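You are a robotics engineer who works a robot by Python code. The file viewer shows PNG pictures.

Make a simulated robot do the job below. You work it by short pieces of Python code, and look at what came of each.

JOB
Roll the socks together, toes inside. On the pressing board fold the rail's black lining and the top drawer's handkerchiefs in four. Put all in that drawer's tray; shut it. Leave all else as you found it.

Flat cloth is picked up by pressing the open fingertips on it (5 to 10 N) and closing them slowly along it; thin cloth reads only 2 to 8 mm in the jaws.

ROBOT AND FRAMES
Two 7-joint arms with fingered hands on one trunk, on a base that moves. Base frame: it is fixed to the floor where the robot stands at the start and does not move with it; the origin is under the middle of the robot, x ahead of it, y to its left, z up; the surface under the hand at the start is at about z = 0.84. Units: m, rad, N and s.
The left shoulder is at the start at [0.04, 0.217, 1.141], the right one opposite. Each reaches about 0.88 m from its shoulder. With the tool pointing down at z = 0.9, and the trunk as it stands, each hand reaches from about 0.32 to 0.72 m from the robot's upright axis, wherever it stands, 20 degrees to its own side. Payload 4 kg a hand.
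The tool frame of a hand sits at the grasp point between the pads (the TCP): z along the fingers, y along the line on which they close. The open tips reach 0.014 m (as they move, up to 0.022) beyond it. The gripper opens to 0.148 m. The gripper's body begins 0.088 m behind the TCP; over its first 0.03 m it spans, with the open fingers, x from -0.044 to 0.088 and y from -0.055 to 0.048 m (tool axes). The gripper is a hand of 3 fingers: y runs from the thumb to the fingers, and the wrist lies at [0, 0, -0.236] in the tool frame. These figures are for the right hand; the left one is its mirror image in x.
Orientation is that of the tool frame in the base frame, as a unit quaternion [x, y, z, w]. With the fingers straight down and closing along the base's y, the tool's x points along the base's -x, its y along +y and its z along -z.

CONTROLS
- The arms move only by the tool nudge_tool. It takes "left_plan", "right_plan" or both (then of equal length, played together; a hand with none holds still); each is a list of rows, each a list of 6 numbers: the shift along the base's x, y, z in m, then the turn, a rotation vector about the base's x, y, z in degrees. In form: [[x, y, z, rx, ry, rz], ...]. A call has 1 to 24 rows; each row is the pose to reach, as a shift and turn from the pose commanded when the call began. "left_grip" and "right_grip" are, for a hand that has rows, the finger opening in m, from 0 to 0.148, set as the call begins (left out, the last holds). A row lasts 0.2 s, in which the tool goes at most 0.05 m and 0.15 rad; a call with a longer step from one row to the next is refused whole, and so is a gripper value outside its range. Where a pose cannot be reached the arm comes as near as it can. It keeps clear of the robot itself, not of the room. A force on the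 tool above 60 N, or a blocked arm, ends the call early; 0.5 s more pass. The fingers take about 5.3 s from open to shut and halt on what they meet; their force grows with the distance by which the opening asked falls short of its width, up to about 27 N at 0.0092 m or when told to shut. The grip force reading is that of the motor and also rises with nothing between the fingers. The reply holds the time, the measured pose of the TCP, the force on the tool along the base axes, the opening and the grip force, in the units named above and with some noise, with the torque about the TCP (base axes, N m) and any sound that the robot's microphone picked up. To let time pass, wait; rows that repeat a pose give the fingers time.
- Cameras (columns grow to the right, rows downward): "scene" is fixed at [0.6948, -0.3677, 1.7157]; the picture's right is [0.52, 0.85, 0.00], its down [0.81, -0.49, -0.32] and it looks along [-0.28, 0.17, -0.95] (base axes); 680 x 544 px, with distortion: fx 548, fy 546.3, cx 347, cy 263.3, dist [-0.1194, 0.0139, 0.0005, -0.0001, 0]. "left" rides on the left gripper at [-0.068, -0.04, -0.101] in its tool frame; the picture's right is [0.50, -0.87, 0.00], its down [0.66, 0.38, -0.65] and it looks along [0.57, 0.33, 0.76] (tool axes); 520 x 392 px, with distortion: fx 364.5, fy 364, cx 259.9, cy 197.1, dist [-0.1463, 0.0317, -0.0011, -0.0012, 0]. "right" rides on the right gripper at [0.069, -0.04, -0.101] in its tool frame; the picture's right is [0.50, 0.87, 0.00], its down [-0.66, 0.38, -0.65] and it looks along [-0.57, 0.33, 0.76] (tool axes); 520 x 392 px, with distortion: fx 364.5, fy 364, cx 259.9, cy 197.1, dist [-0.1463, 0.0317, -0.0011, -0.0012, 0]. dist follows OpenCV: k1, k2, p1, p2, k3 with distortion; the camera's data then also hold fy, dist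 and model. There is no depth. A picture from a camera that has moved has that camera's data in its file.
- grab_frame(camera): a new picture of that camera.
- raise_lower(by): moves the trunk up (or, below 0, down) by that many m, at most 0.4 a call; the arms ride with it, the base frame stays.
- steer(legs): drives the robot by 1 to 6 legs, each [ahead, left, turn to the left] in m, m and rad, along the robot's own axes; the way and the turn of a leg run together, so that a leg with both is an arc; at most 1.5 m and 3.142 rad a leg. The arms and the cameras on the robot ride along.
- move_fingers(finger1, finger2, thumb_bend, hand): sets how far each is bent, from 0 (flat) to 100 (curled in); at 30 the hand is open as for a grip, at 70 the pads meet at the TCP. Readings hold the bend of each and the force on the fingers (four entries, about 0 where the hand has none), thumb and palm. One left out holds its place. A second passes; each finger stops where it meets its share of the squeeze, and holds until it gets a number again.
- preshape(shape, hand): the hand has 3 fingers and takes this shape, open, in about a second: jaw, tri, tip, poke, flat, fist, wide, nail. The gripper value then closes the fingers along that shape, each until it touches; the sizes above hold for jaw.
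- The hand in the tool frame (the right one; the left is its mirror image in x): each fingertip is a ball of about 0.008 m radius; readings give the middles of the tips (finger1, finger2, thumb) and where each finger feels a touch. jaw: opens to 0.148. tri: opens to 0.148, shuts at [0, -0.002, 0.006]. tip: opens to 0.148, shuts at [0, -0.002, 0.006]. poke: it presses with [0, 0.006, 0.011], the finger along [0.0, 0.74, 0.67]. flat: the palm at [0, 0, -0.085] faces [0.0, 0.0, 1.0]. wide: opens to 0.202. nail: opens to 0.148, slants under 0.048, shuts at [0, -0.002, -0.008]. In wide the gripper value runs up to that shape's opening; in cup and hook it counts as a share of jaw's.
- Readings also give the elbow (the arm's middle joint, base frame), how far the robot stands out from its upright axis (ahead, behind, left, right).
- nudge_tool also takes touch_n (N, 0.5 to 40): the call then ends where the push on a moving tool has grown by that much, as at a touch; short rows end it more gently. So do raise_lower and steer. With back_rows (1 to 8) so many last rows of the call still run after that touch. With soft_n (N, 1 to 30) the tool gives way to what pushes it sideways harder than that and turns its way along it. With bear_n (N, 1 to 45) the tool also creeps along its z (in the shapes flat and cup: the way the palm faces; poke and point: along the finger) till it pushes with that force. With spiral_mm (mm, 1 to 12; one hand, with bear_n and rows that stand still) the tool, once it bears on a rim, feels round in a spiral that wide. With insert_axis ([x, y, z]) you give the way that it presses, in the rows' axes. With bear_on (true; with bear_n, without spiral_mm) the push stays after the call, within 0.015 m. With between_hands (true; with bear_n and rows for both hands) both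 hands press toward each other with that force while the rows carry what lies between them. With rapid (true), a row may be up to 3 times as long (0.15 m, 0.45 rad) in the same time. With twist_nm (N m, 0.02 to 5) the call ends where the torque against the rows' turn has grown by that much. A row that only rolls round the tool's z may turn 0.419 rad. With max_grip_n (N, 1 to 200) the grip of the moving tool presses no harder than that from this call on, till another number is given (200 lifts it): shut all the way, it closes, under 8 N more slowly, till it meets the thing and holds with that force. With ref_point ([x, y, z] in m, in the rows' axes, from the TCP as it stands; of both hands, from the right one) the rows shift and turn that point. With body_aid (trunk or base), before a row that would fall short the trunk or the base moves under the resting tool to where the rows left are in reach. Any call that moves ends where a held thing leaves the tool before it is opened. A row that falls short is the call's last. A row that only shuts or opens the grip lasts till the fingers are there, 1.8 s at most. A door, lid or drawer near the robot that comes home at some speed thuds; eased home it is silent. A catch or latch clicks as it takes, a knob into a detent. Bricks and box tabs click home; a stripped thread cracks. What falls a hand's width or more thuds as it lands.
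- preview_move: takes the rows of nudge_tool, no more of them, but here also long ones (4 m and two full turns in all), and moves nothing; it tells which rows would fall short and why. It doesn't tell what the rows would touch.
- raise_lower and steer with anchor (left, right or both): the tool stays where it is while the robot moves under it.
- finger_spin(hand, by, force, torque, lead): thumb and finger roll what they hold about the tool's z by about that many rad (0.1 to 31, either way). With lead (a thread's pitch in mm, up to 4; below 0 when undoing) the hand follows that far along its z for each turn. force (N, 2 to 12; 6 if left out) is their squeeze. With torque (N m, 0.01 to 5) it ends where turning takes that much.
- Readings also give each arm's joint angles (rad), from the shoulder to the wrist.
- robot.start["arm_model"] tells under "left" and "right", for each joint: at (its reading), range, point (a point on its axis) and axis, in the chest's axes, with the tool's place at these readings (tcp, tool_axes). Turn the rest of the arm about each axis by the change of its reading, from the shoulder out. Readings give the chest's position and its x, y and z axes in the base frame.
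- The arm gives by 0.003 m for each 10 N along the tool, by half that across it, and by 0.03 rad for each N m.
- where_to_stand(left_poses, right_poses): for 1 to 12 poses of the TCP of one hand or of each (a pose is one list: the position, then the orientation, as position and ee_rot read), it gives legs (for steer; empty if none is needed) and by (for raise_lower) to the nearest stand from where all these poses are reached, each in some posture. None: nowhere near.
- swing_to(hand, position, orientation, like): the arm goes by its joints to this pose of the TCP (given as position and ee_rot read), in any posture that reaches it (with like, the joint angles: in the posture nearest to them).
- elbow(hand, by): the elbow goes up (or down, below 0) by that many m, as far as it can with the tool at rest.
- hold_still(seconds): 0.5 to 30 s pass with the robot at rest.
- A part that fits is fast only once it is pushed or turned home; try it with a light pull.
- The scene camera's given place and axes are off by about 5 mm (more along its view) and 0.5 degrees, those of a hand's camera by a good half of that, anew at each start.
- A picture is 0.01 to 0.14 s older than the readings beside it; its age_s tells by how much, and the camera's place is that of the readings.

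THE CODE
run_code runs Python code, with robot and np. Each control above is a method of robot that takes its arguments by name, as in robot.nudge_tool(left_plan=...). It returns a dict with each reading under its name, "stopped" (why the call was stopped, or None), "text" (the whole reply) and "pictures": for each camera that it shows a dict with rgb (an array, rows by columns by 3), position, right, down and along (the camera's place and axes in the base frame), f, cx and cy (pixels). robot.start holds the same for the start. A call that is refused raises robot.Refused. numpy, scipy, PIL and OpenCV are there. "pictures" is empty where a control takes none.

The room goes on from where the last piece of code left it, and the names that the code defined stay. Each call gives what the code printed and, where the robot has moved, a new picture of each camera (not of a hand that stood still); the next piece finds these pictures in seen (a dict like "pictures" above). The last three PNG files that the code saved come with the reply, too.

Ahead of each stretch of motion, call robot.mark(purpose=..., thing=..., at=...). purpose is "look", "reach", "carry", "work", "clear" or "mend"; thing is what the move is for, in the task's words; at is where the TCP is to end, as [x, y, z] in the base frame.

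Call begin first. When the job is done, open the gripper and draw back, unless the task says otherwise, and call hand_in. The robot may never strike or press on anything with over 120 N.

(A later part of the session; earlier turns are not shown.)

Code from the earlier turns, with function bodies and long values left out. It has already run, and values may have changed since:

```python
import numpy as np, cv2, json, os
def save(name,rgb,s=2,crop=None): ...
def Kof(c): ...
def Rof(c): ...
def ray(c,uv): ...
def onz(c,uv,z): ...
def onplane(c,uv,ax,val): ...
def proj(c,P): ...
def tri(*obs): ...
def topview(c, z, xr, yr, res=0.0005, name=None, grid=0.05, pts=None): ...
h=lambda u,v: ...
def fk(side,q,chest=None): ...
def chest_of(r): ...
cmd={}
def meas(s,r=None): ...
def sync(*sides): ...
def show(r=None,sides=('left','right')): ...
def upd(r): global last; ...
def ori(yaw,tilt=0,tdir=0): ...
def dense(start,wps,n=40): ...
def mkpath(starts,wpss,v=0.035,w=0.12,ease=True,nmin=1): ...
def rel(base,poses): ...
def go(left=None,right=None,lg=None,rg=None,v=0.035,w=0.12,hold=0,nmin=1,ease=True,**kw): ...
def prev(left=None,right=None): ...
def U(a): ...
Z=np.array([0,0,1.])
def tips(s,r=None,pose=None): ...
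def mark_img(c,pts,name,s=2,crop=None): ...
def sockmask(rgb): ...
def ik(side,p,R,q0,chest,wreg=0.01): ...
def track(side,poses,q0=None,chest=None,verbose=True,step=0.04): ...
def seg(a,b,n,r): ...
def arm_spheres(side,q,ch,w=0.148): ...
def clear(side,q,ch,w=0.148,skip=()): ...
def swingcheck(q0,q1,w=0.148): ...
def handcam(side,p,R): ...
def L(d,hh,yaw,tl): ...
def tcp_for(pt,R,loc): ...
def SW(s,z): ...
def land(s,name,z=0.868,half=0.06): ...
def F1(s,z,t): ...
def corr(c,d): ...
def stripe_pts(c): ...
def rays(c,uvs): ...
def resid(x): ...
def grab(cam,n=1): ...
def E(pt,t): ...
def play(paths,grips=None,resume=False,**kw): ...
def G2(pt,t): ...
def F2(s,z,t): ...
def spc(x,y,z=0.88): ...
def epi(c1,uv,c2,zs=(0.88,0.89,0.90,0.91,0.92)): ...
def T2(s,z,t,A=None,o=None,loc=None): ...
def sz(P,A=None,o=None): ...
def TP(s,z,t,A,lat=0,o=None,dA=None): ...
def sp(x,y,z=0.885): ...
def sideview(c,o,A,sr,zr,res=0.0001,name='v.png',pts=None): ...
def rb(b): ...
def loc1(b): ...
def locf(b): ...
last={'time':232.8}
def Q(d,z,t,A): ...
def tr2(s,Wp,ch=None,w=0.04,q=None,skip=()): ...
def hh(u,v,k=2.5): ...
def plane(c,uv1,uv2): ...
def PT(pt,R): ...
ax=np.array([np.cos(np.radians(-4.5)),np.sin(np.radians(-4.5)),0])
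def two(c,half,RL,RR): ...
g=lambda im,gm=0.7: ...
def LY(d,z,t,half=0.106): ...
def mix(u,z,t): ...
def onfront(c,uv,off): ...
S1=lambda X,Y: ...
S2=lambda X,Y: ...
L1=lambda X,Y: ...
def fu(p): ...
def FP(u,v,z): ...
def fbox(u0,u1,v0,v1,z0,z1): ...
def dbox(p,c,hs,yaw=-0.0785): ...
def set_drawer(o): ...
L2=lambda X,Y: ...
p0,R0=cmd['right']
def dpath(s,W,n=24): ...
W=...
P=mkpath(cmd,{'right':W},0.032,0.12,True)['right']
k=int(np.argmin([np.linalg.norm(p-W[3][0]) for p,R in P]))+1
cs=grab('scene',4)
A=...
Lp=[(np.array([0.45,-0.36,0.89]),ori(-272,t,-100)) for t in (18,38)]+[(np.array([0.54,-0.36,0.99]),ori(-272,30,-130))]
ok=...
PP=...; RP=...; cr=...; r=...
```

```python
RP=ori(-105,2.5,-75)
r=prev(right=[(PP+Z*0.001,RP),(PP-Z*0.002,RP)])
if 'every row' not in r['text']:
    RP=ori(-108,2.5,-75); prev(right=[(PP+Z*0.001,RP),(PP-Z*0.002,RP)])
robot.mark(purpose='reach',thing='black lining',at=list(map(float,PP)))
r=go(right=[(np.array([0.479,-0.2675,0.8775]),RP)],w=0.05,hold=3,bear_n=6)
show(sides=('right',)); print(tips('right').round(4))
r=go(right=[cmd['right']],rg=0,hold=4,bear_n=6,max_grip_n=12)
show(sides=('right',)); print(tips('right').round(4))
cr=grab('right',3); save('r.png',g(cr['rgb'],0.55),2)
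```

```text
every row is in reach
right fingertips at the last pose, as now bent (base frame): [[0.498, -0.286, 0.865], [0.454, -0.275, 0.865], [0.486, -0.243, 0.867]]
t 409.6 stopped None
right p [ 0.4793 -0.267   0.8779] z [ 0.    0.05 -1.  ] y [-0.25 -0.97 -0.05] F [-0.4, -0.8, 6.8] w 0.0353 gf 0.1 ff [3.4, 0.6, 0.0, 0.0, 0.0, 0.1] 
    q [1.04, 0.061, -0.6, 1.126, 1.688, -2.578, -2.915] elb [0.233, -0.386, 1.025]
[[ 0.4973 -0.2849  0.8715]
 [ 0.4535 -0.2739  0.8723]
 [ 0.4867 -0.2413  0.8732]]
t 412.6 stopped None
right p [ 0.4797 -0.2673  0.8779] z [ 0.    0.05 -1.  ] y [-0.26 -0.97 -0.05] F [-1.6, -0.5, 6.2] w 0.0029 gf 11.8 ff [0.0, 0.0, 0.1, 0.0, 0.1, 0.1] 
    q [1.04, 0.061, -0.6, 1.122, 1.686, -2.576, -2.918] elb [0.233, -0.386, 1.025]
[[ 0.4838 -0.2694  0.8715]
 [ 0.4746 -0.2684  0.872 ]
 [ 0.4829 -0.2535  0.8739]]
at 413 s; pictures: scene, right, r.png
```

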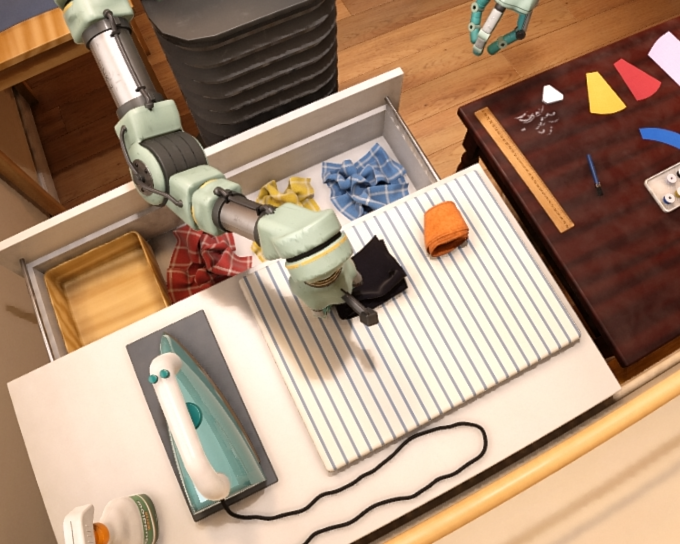

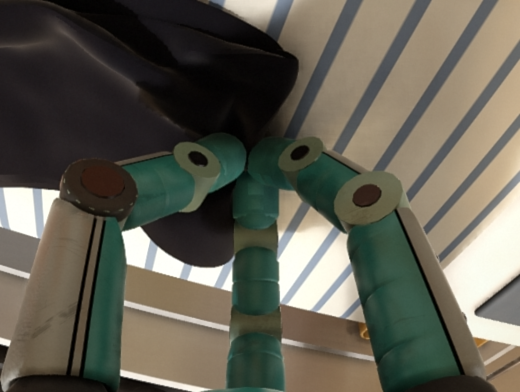

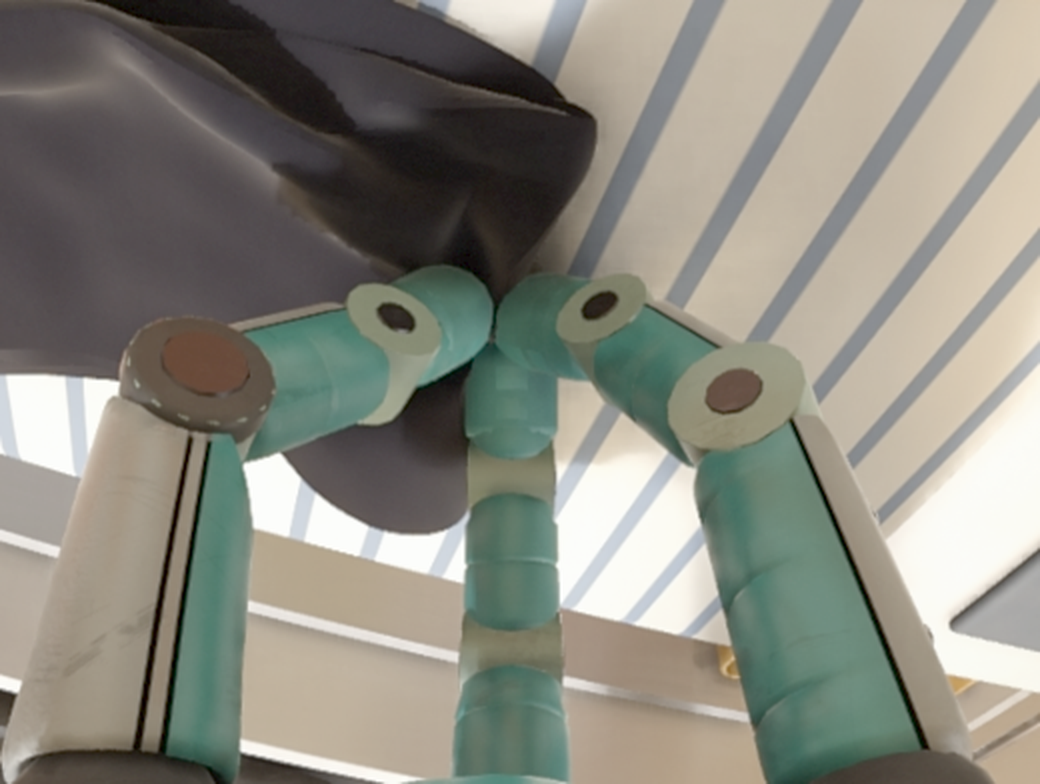

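```python
robot.mark(purpose='carry',thing='black lining',at=list(map(float,FP(-0.185,-0.725,0.648))))
r=go(right=[(np.array([0.479,-0.258,0.935]),ori(-105,2.5,-75))],v=0.012,resume=True)
show(sides=('right',))
cr=grab('right',3); save('r.png',g(cr['rgb'],0.55),2)
cs=grab('scene',3); save('s.png',g(cs['rgb'],0.6),5,crop=(290,200,450,350))
cl=grab('left',3); save('l.png',g(cl['rgb'],0.6),5,crop=(230,200,420,330))
```

```text
t 414.5 stopped None
right p [ 0.4785 -0.2585  0.932 ] z [-0.02  0.04 -1.  ] y [-0.26 -0.96 -0.04] F [-0.3, -1.4, -0.2] w 0.0029 gf 12.2 ff [0.1, 0.1, 0.0, 0.1, 0.0, 0.1] 
    q [1.189, 0.108, -0.764, 1.126, 1.981, -2.642, -2.724] elb [0.251, -0.4, 1.072]
at 414 s; pictures: scene, right, r.png, s.png, l.png
```

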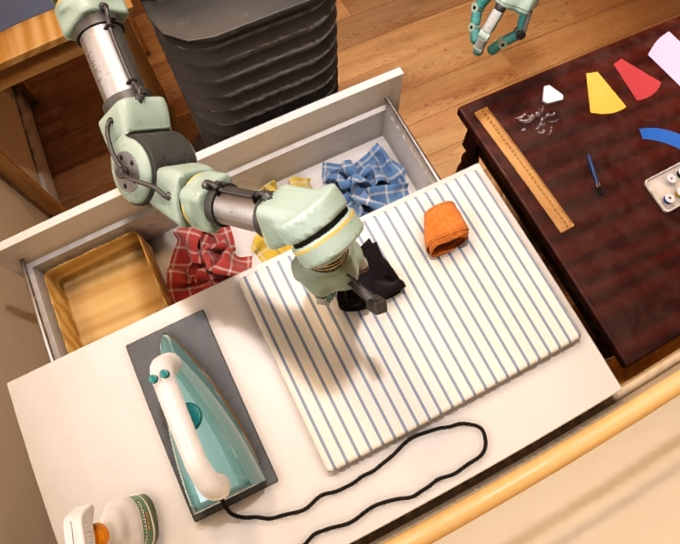

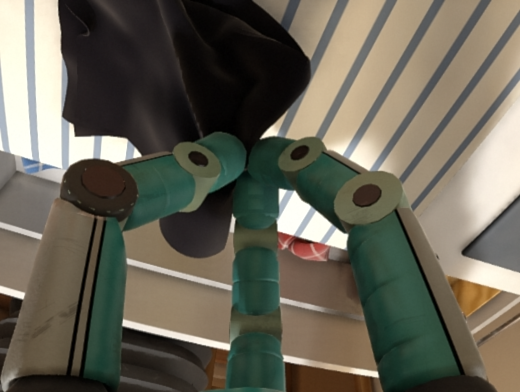

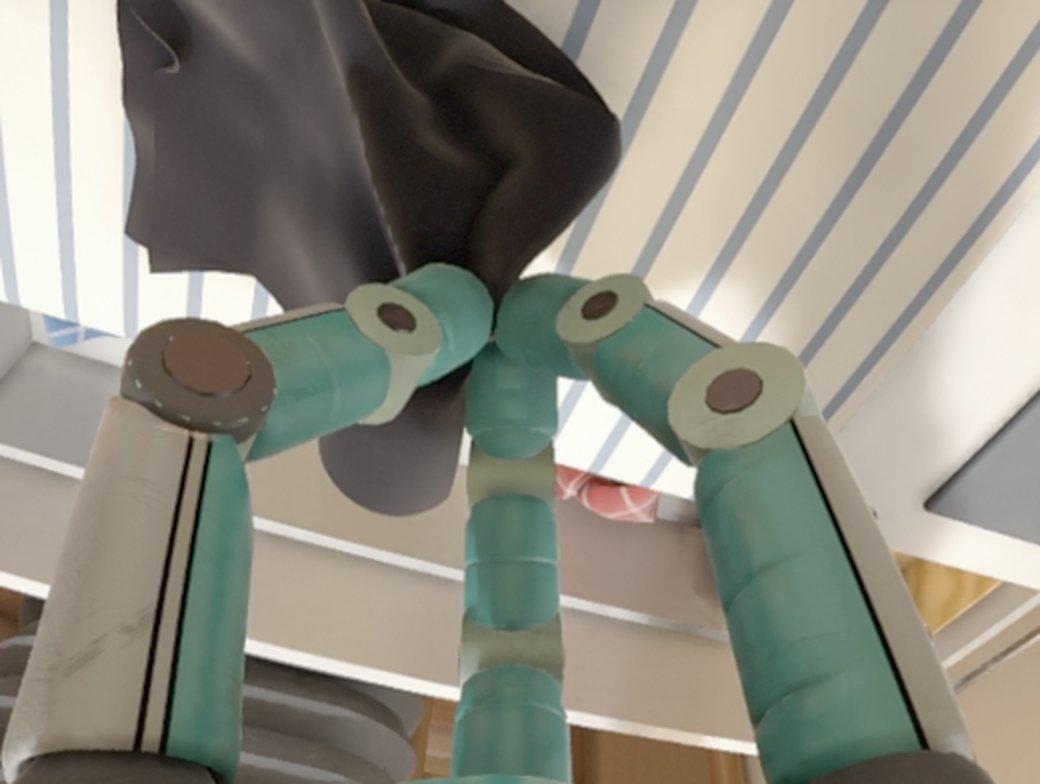

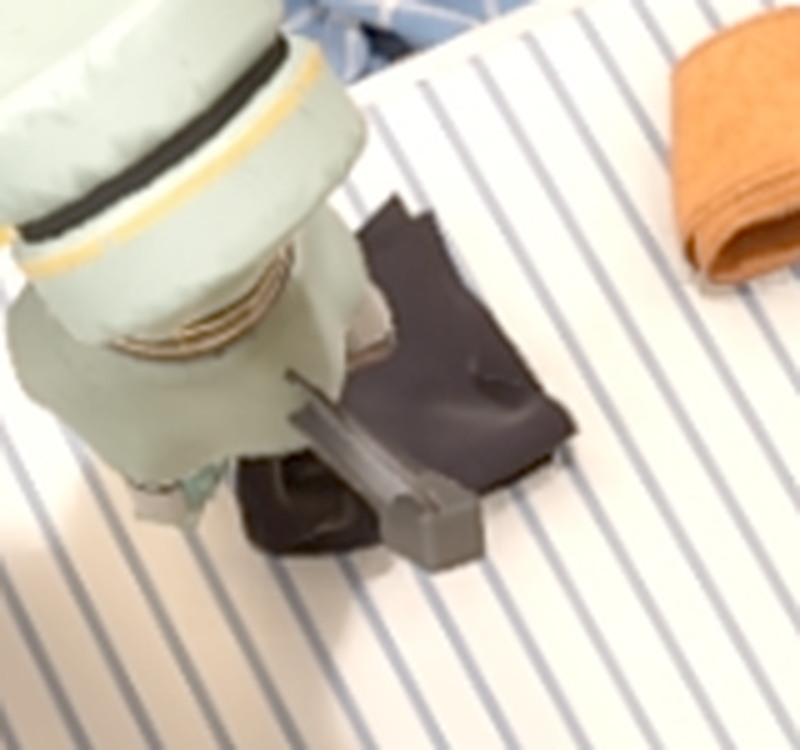

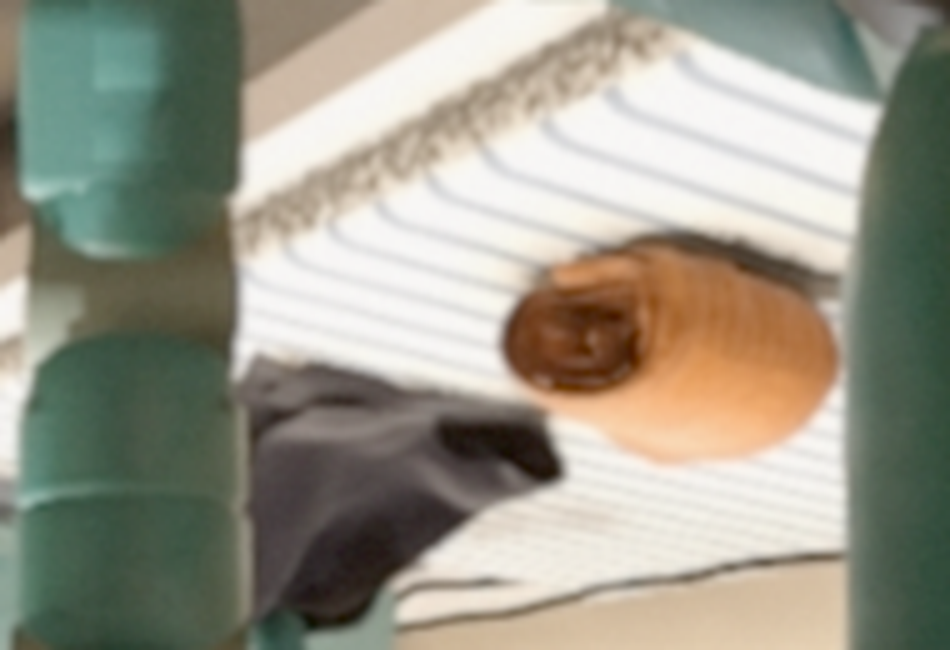

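```python
r=go(right=[(np.array([0.474,-0.245,0.99]),ori(-106,4,-120)),(np.array([0.45,-0.27,1.045]),ori(-118,7,-150)),(np.array([0.39,-0.36,1.05]),ori(-140,9,-170))],v=0.018,w=0.08,resume=True)
show(sides=('right',))
cr=grab('right',3); save('r.png',g(cr['rgb'],0.55),2)
cs=grab('scene',3); save('s.png',g(cs['rgb'],0.6),4,crop=(150,150,400,350))
cl=grab('left',3); save('l.png',g(cl['rgb'],0.6),3,crop=(120,200,420,392))
```

```text
t 418.7 stopped None
right p [ 0.3894 -0.3602  1.0478] z [ 0.14  0.03 -0.99] y [-0.76 -0.64 -0.13] F [0.3, 0.1, 1.1] w 0.0029 gf 11.8 ff [0.0, 0.0, 0.0, 0.0, 0.1, 0.0] 
    q [1.51, 0.654, -1.164, 1.791, 2.346, -2.327, -1.965] elb [0.197, -0.578, 1.182]
at 419 s; pictures: scene, right, r.png, s.png, l.png
```

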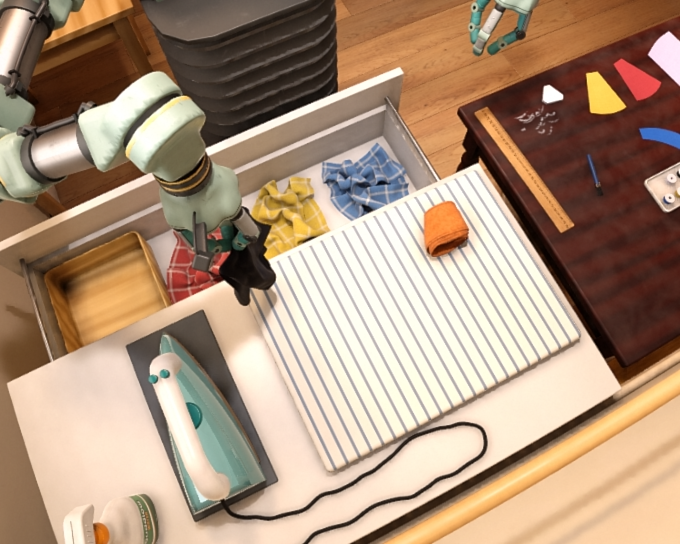

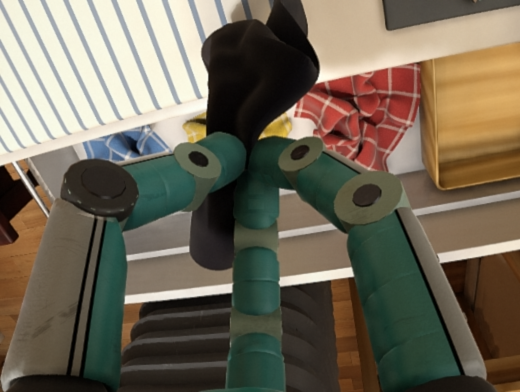

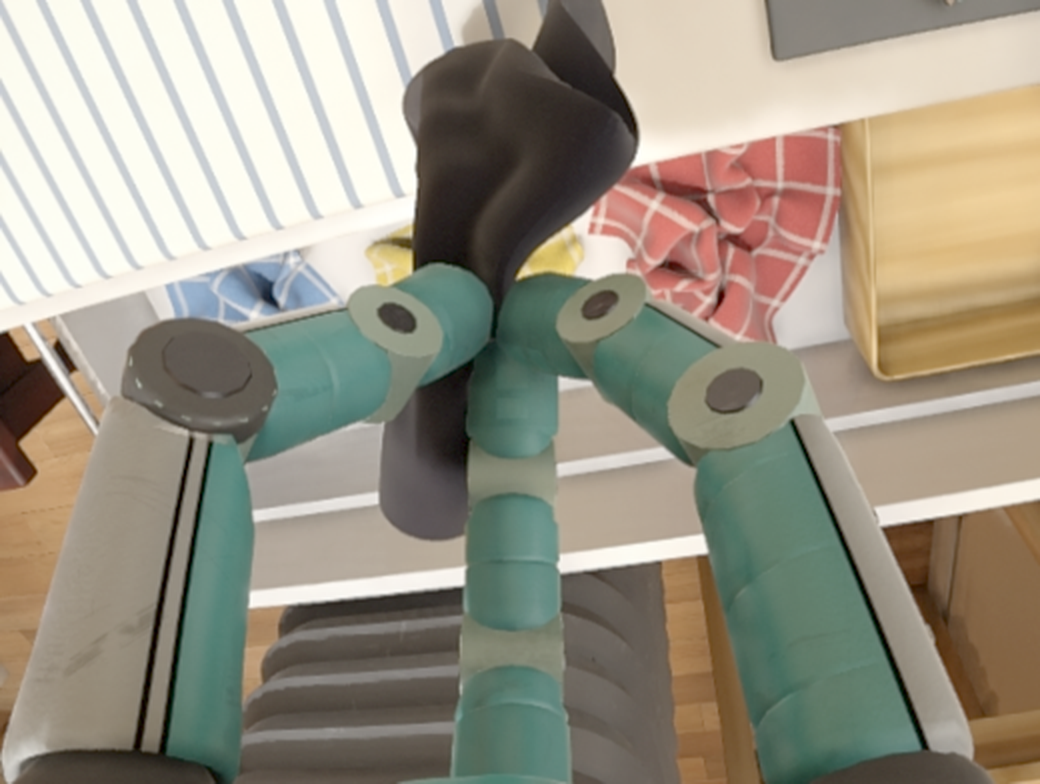

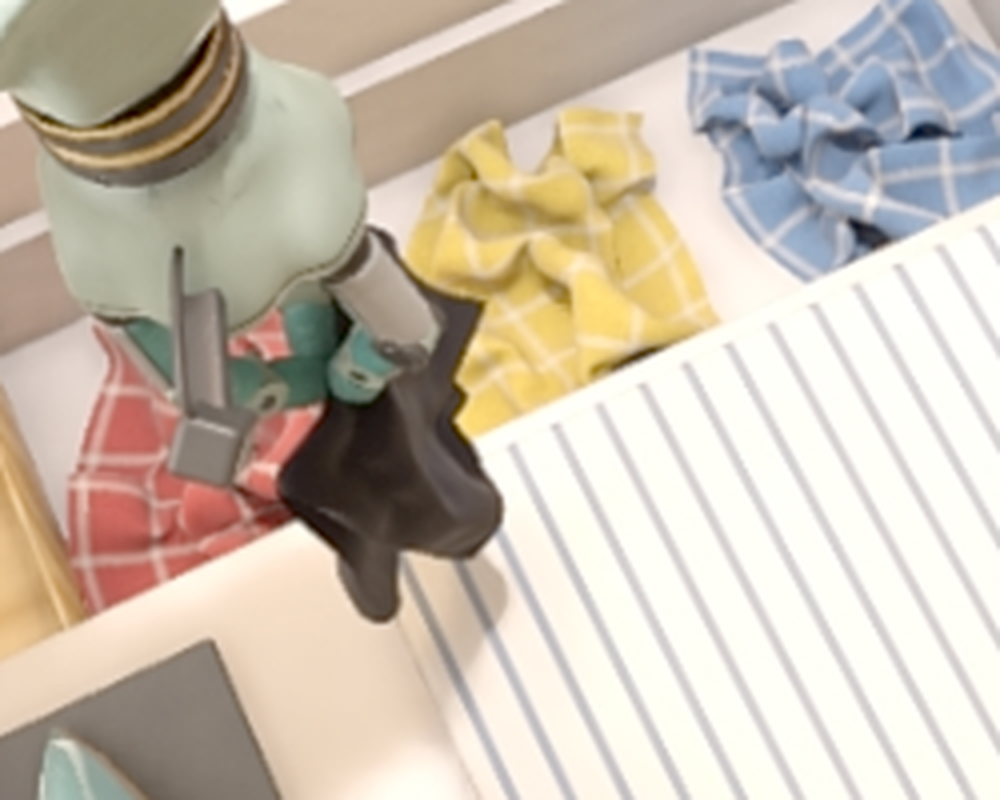

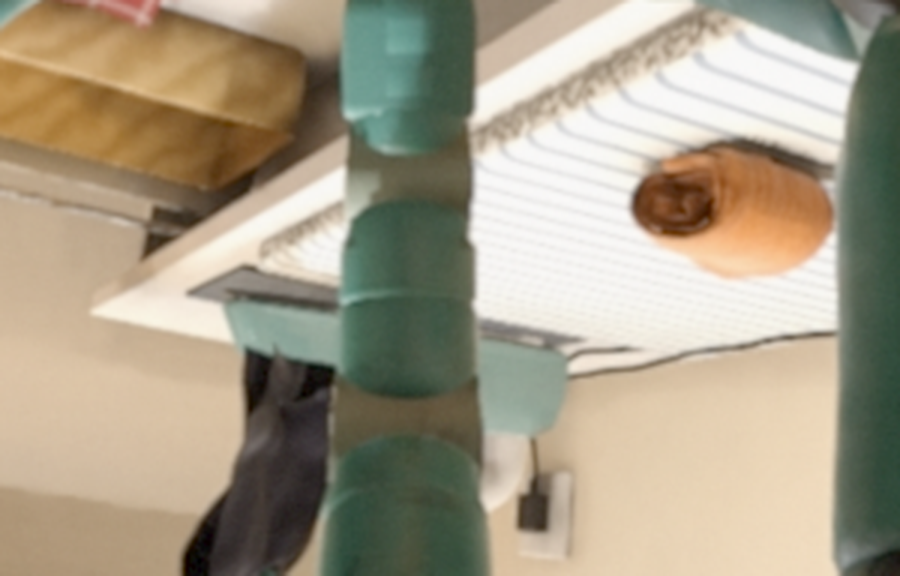

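```python
S3=lambda X,Y:(150+X/4-0.5,150+Y/4-0.5)
a,e1=tri((cs,S3(375,228)),(cr,hh(430,537,2))); b,e2=tri((cs,S3(280,480)),(cr,hh(637,135,2)))
print(a.round(3),e1,b.round(3),e2,'fold heading',np.degrees(np.arctan2(*(b-a)[[1,0]])),'normal',np.degrees(np.arctan2(*(b-a)[[1,0]]))-90,'mid',((a+b)/2-meas('right')[0]).round(3))
for n,s_,r_ in (('bottom half far corner',(380,620),(580,-10)),('top half far',(470,557),(480,45))):
    p,e=tri((cs,S3(*s_)),(cr,hh(*r_,2))); print(n,(p-meas('right')[0]).round(3),e)
```

```text
[ 0.354 -0.323  1.042] [0.0038, 0.0038] [ 0.423 -0.391  1.045] [0.0016, 0.0016] fold heading -44.44423159082757 normal -134.44423159082757 mid [-0.001  0.003 -0.004]
bottom half far corner [ 0.051 -0.027 -0.127] [0.0002, 0.0002]
top half far [ 0.043  0.012 -0.142] [0.0027, 0.0027]
at 419 s; pictures: none, as the robot has not moved
```

```python
VT=-0.732
W=[(np.array([0.31,-0.50,1.02]),ori(-168,10,180)),(FP(-0.085,VT+0.008,0.93),ori(-188,13,175.5)),(FP(-0.062,VT,0.795),ori(-190,15,175.5))]
q=tr2('right',W,w=0.0); r=prev(right=dpath('right',W))
r=go(right=W,v=0.022,w=0.08,resume=True)
show(sides=('right',))
cr=grab('right',3); save('r.png',g(cr['rgb'],0.55),2)
cs=grab('scene',3); save('s.png',g(cs['rgb'],0.6),4,crop=(0,170,250,370))
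cl=grab('left',3); save('l.png',g(cl['rgb'],0.6),5,crop=(90,170,270,330))
```

```text
[ 0.31 -0.5   1.02] err 0.000 0.0 q [ 1.39  1.1  -1.12  2.03  2.26 -2.18 -1.77] elb [ 0.07 -0.68  1.17] wr [ 0.27 -0.5   1.25]
       [('iron', 0.115), ('handle', 0.124), ('wall', 0.135)]
[ 0.26 -0.62  0.93] err 0.000 0.0 q [ 1.03  1.44 -1.08  2.03  1.86 -1.64 -2.01] elb [-0.05 -0.71  1.16] wr [ 0.21 -0.61  1.16]
       [('wall', 0.089), ('iron', 0.103), ('top', 0.105)]
[ 0.28 -0.62  0.8 ] err 0.000 0.0 q [ 0.79  1.31 -1.18  1.82  1.48 -1.22 -2.14] elb [-0.03 -0.7   1.11] wr [ 0.22 -0.62  1.02]
       [('top', 0.018), ('iron', 0.076), ('dright', 0.088)]
every row is in reach
right fingertips at the last pose, as now bent (base frame): [[0.282, -0.631, 0.785], [0.282, -0.621, 0.786], [0.297, -0.628, 0.791]]
t 424.8 stopped None
right p [ 0.2821 -0.6258  0.7919] z [ 0.26 -0.01 -0.97] y [-0.95  0.17 -0.25] F [0.3, -0.6, 1.6] w 0.0025 gf 12.0 ff [0.1, 0.0, 0.0, 0.0, 0.0, 0.0] 
    q [0.759, 1.321, -1.138, 1.84, 1.492, -1.237, -2.133] elb [-0.032, -0.707, 1.11]
at 425 s; pictures: scene, right, r.png, s.png, l.png
```

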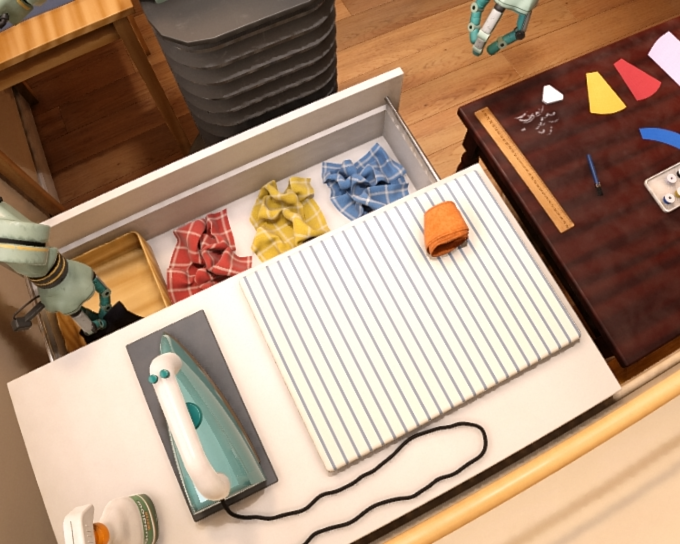

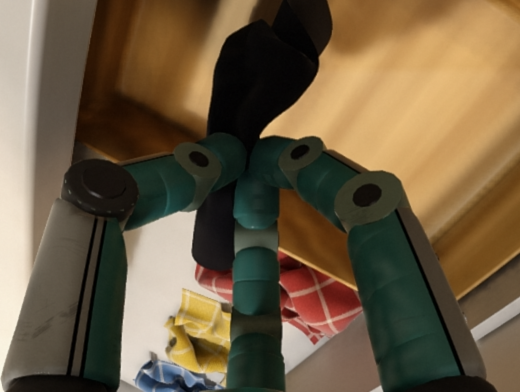

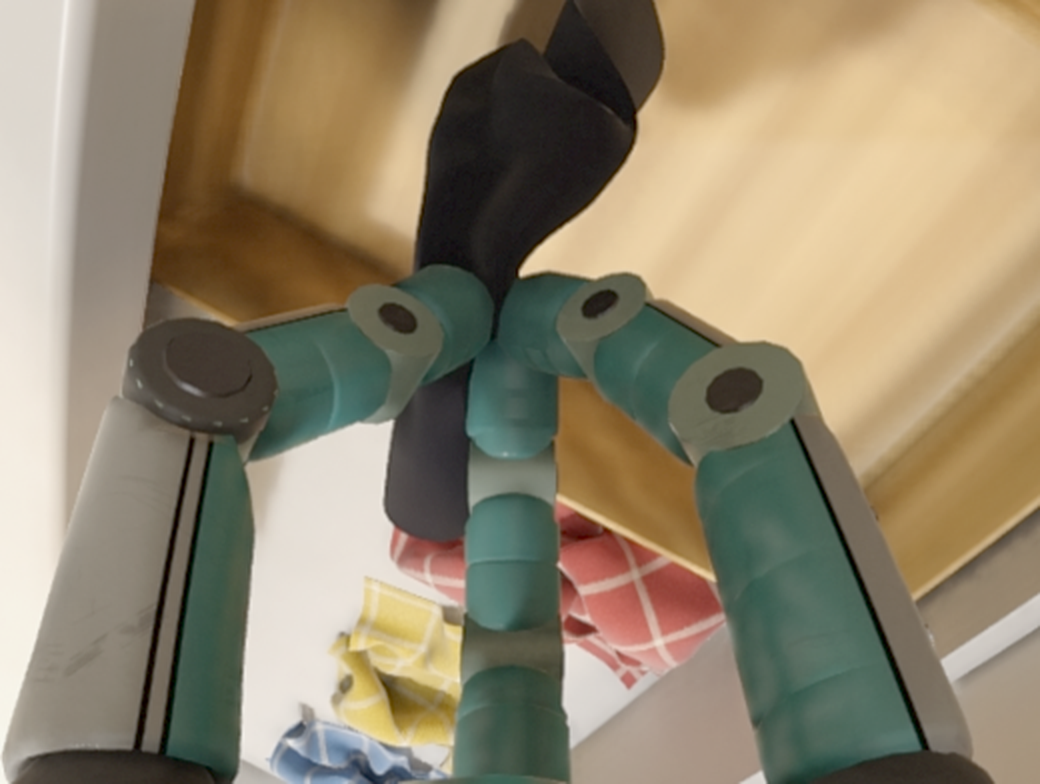

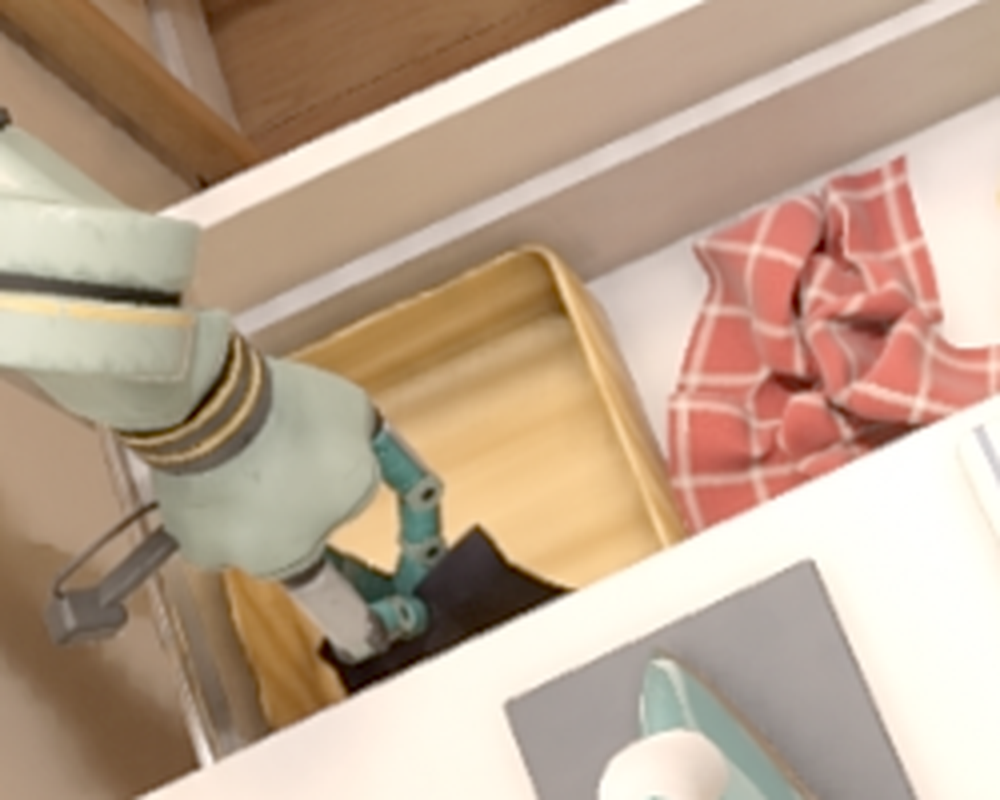

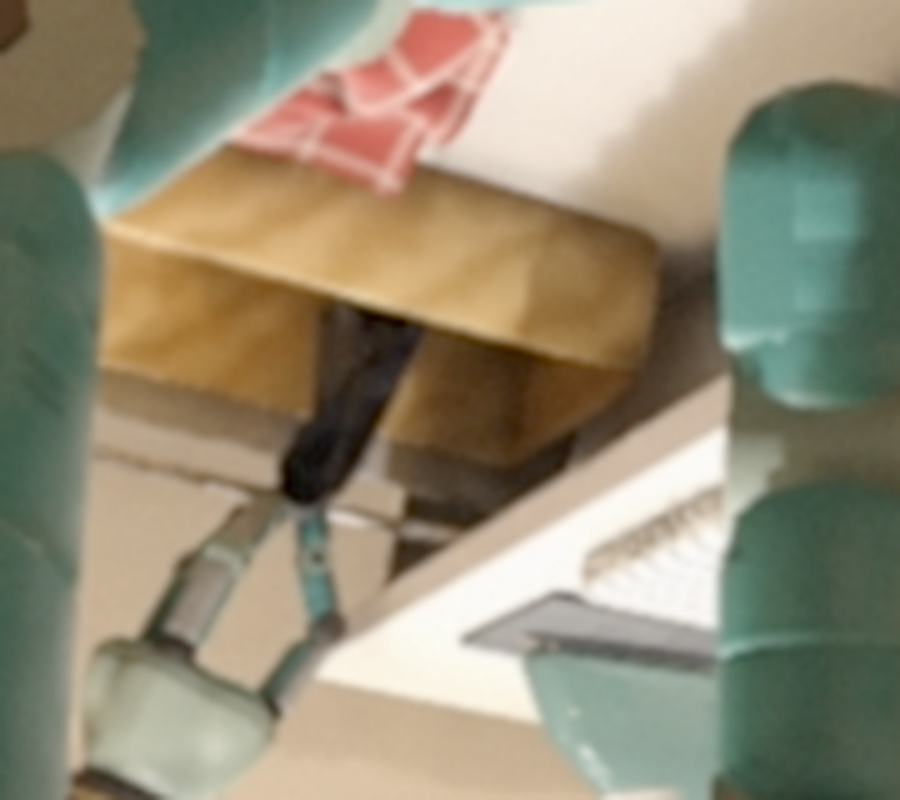

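```python
W=[(FP(-0.064,VT,0.775),ori(-190,15,175.5)),(FP(-0.085,VT,0.757),ori(-190,14,175.5)),(FP(-0.118,VT,0.738),ori(-190,11,175.5)),(FP(-0.145,VT,0.712),ori(-190,8,175.5))]
r=go(right=W,v=0.010,w=0.06,resume=True)
show(sides=('right',))
cr=grab('right',3); save('r.png',g(cr['rgb'],0.5),2)
cs=grab('scene',3); save('s.png',g(cs['rgb'],0.6),4,crop=(0,170,250,370))
```

```text
t 428.4 stopped None
right p [ 0.1995 -0.6188  0.7089] z [ 0.14 -0.   -0.99] y [-0.98  0.17 -0.14] F [0.6, -0.6, 1.3] w 0.0025 gf 11.9 ff [0.0, 0.1, 0.0, 0.0, 0.0, 0.0] 
    q [0.569, 1.335, -1.222, 1.848, 1.354, -1.073, -2.122] elb [-0.052, -0.707, 1.096]
at 428 s; pictures: scene, right, r.png, s.png
```

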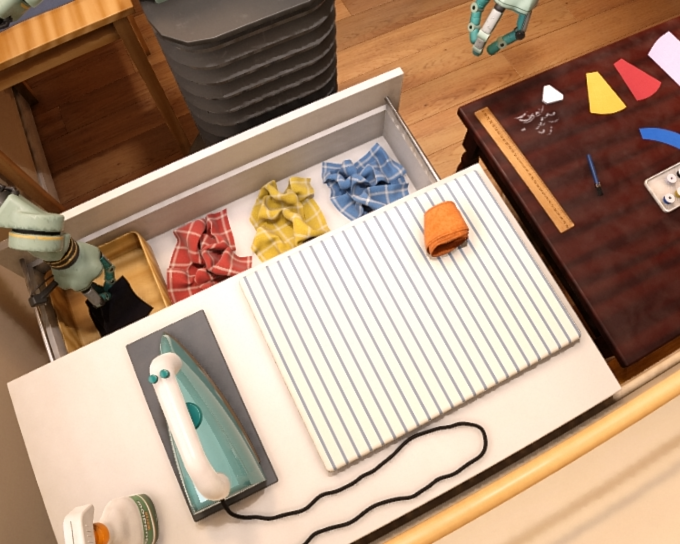

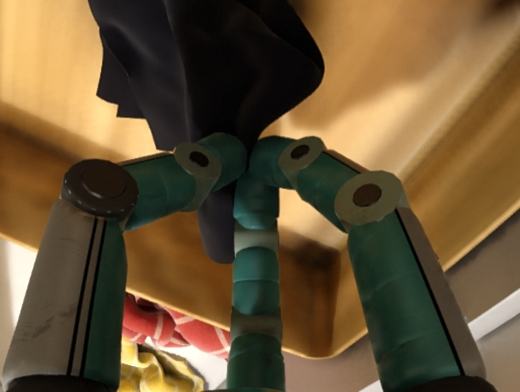

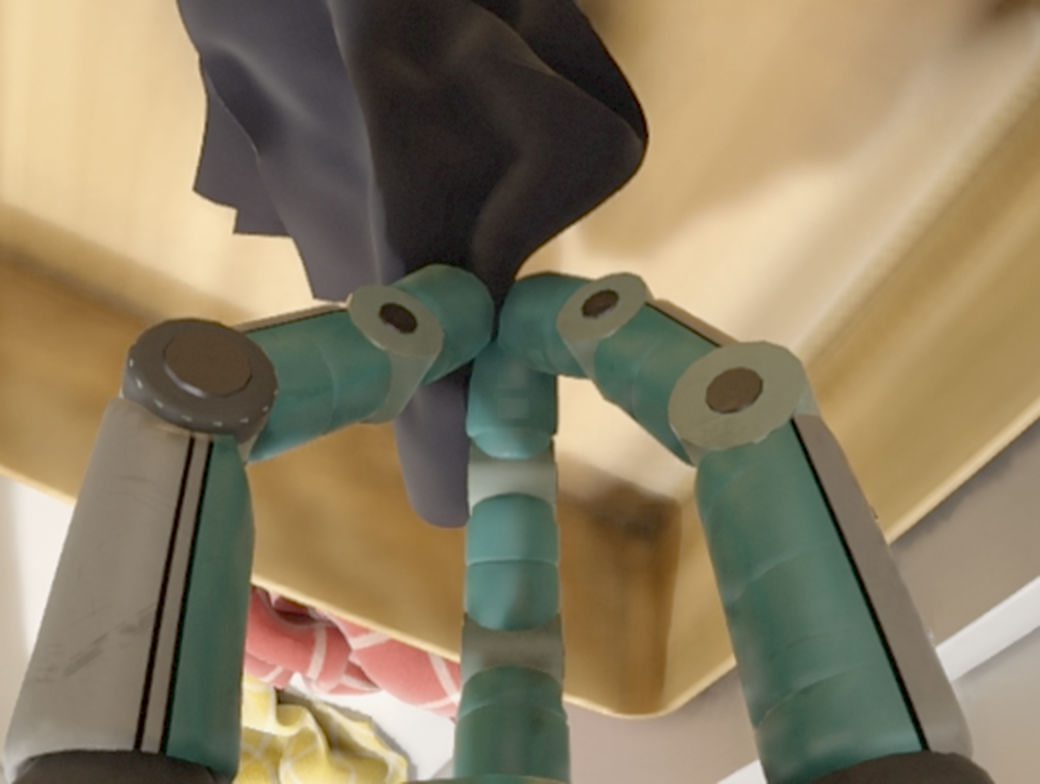

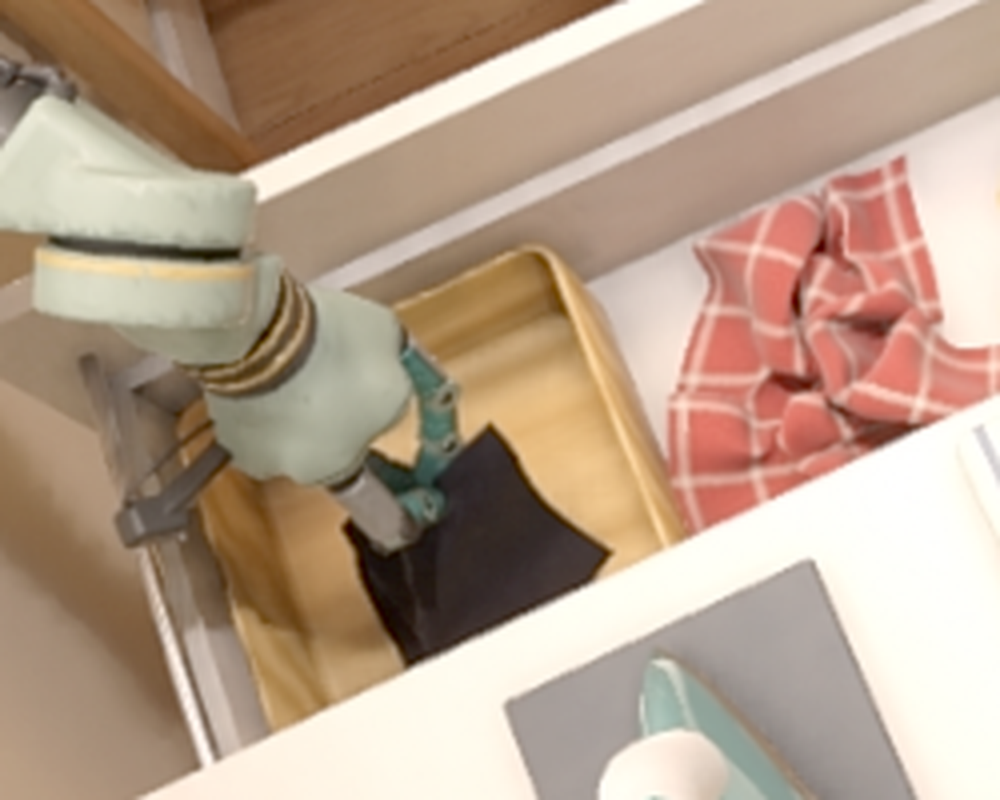

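```python
e1=fu(onz(cr,hh(195,190,2),0.640)); e2=fu(onz(cr,hh(235,235,2),0.637)); print(e1,e2)
uf=max(e1[0]-0.133,-0.183); print(uf)
RT=ori(-190,4,175.5)
r=go(right=[(FP((uf-0.145)/2-0.006,VT,0.688),ori(-190,6,175.5)),(FP(uf,VT,0.662),RT)],v=0.012,w=0.06,resume=True)
r=go(right=[(FP(uf,VT,0.650),RT)],v=0.004,touch_n=4,resume=True)
show(sides=('right',)); pT=cmd['right'][0]
robot.mark(purpose='clear',thing='black lining',at=list(map(float,FP(uf+0.03,VT,0.76))))
r=go(right=[(pT+Z*0.004,RT)],rg=0.024,hold=3)
cr0=grab('right',2); save('r0.png',g(cr0['rgb'],0.5),2)
r=go(right=[(pT+Z*0.04,RT),(FP(uf+0.035,VT+0.005,0.76),ori(-190,6,175.5))],v=0.02,resume=True)
show(sides=('right',))
cr=grab('right',3); save('r.png',g(cr['rgb'],0.5),2)
cs=grab('scene',3); save('s.png',g(cs['rgb'],0.5),5,crop=(20,200,220,370))
```

```text
[-0.0532 -0.6934  0.64  ] [-0.0663 -0.6829  0.637 ]
-0.183
t 431.4 stopped None
right p [ 0.1616 -0.6158  0.6489] z [ 0.07  0.   -1.  ] y [-0.98  0.17 -0.07] F [0.5, -0.7, 5.2] w 0.0025 gf 12.2 ff [0.0, 0.0, 0.1, 0.1, 0.0, 0.0] 
    q [0.471, 1.271, -1.269, 1.751, 1.278, -0.979, -2.147] elb [-0.051, -0.699, 1.069]
t 434.4 stopped None
right p [ 0.1965 -0.6134  0.757 ] z [ 0.1 -0.  -1. ] y [-0.98  0.17 -0.1 ] F [-0.2, -1.2, 0.3] w 0.0245 gf 0.1 ff [0.1, 0.0, 0.0, 0.0, 0.0, 0.0] 
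    q [0.637, 1.395, -1.18, 1.953, 1.494, -1.241, -2.07] elb [-0.058, -0.713, 1.119]
at 434 s; pictures: scene, right, r0.png, r.png, s.png
```

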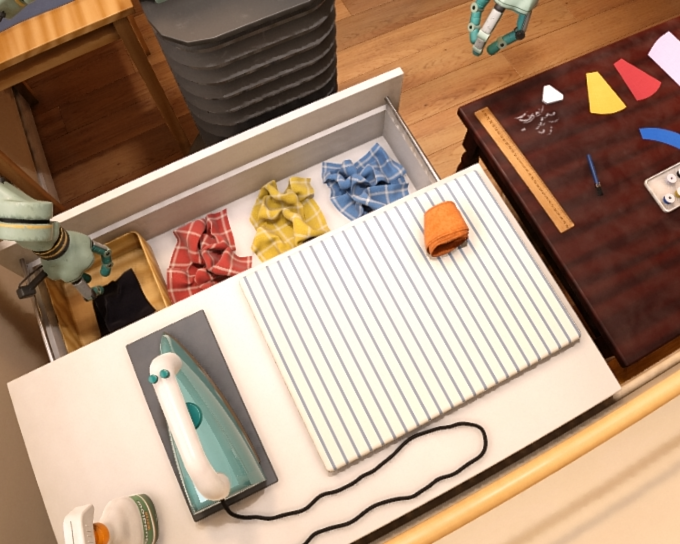

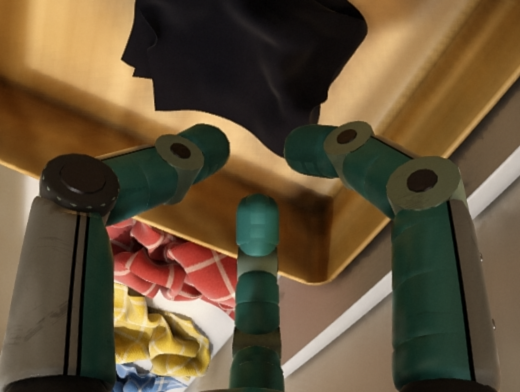

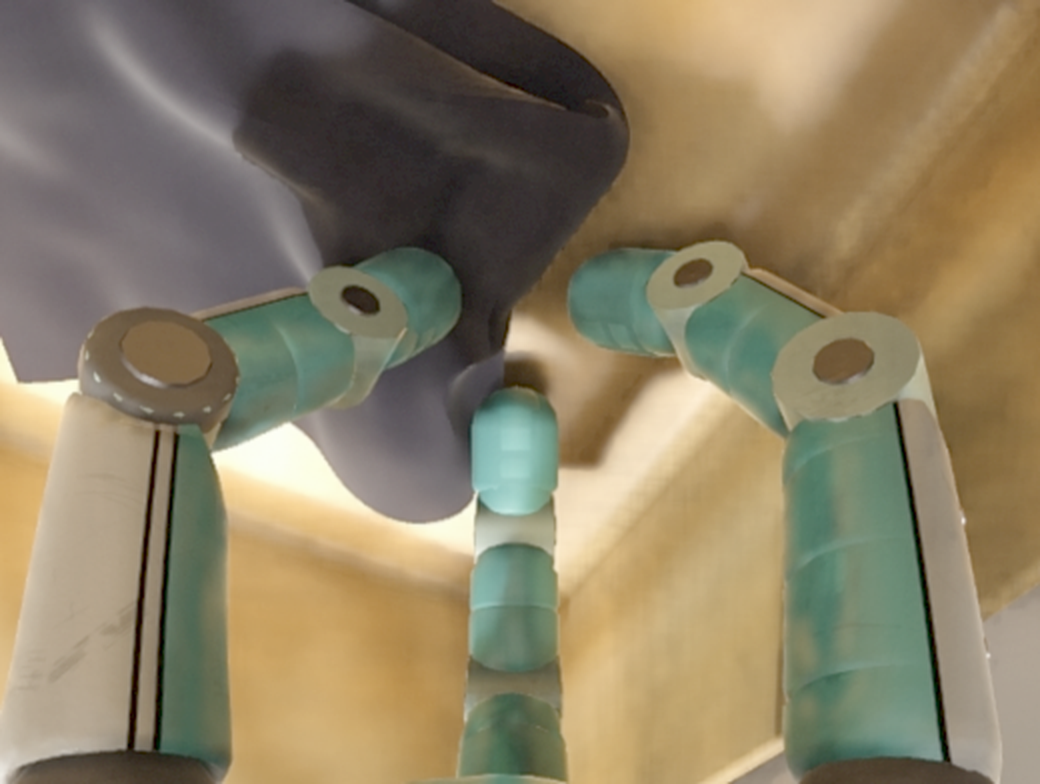

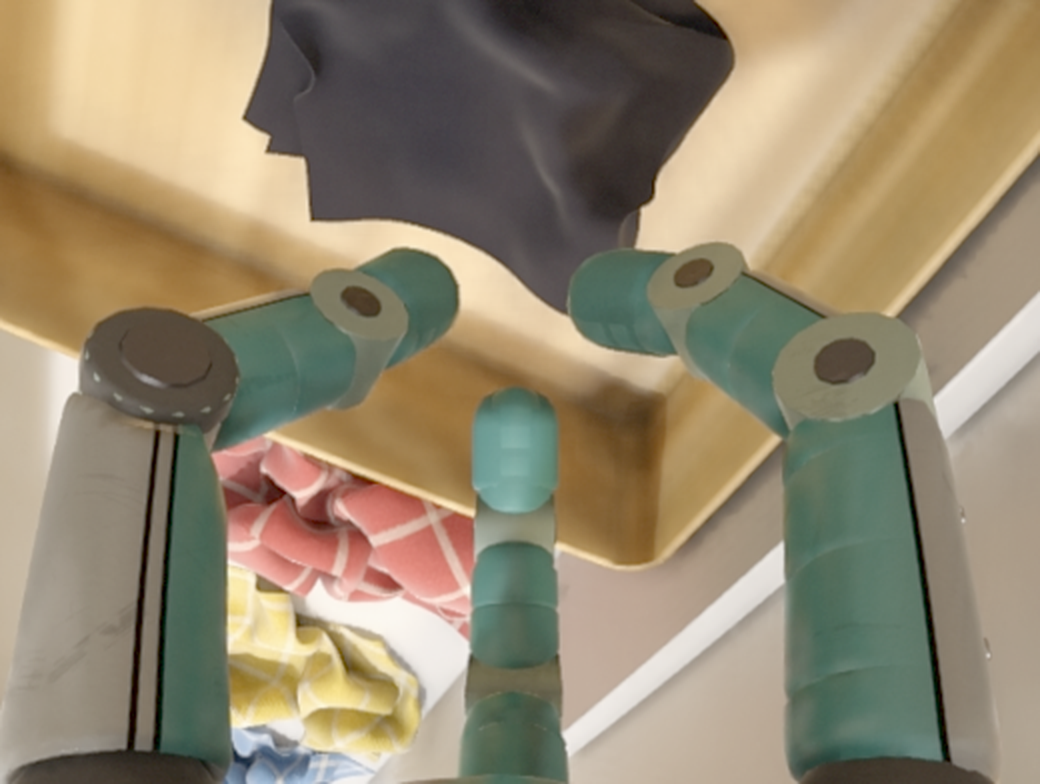

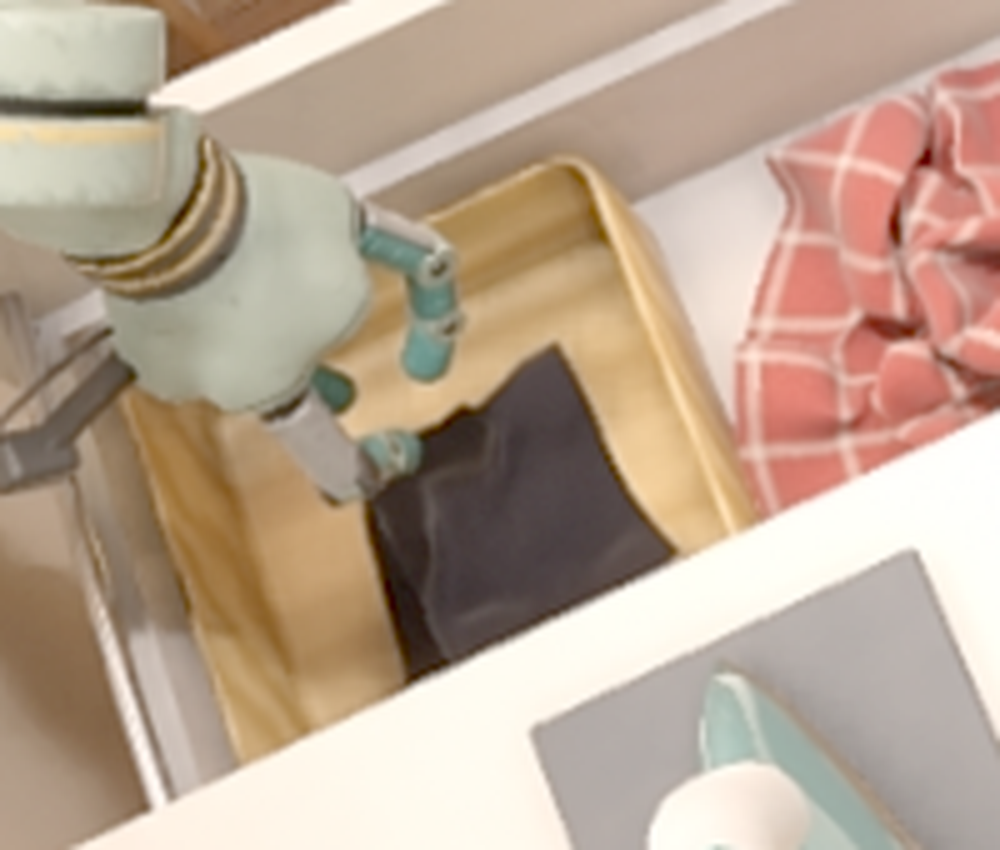

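```python
c2=dict(cr); c2['rgb']=g(cr['rgb'],0.5)
topview(c2,0.640,(0.12,0.34),(-0.72,-0.50),0.00022,'t.png',grid=0.02)
c3=dict(cs); c3['rgb']=g(cs['rgb'],0.5)
topview(c3,0.640,(0.12,0.34),(-0.72,-0.50),0.00022,'t2.png',grid=0.02)
for uv in ((245,118),(266,152),(312,220),(735,60)): print(fu(onz(cr,hh(*uv,2),0.640)))
```

```text
[-0.054 -0.693  0.64 ]
[-0.0634 -0.6846  0.64  ]
[-0.0846 -0.6674  0.64  ]
[-0.1838 -0.7758  0.64  ]
at 434 s; pictures: t.png, t2.png
```

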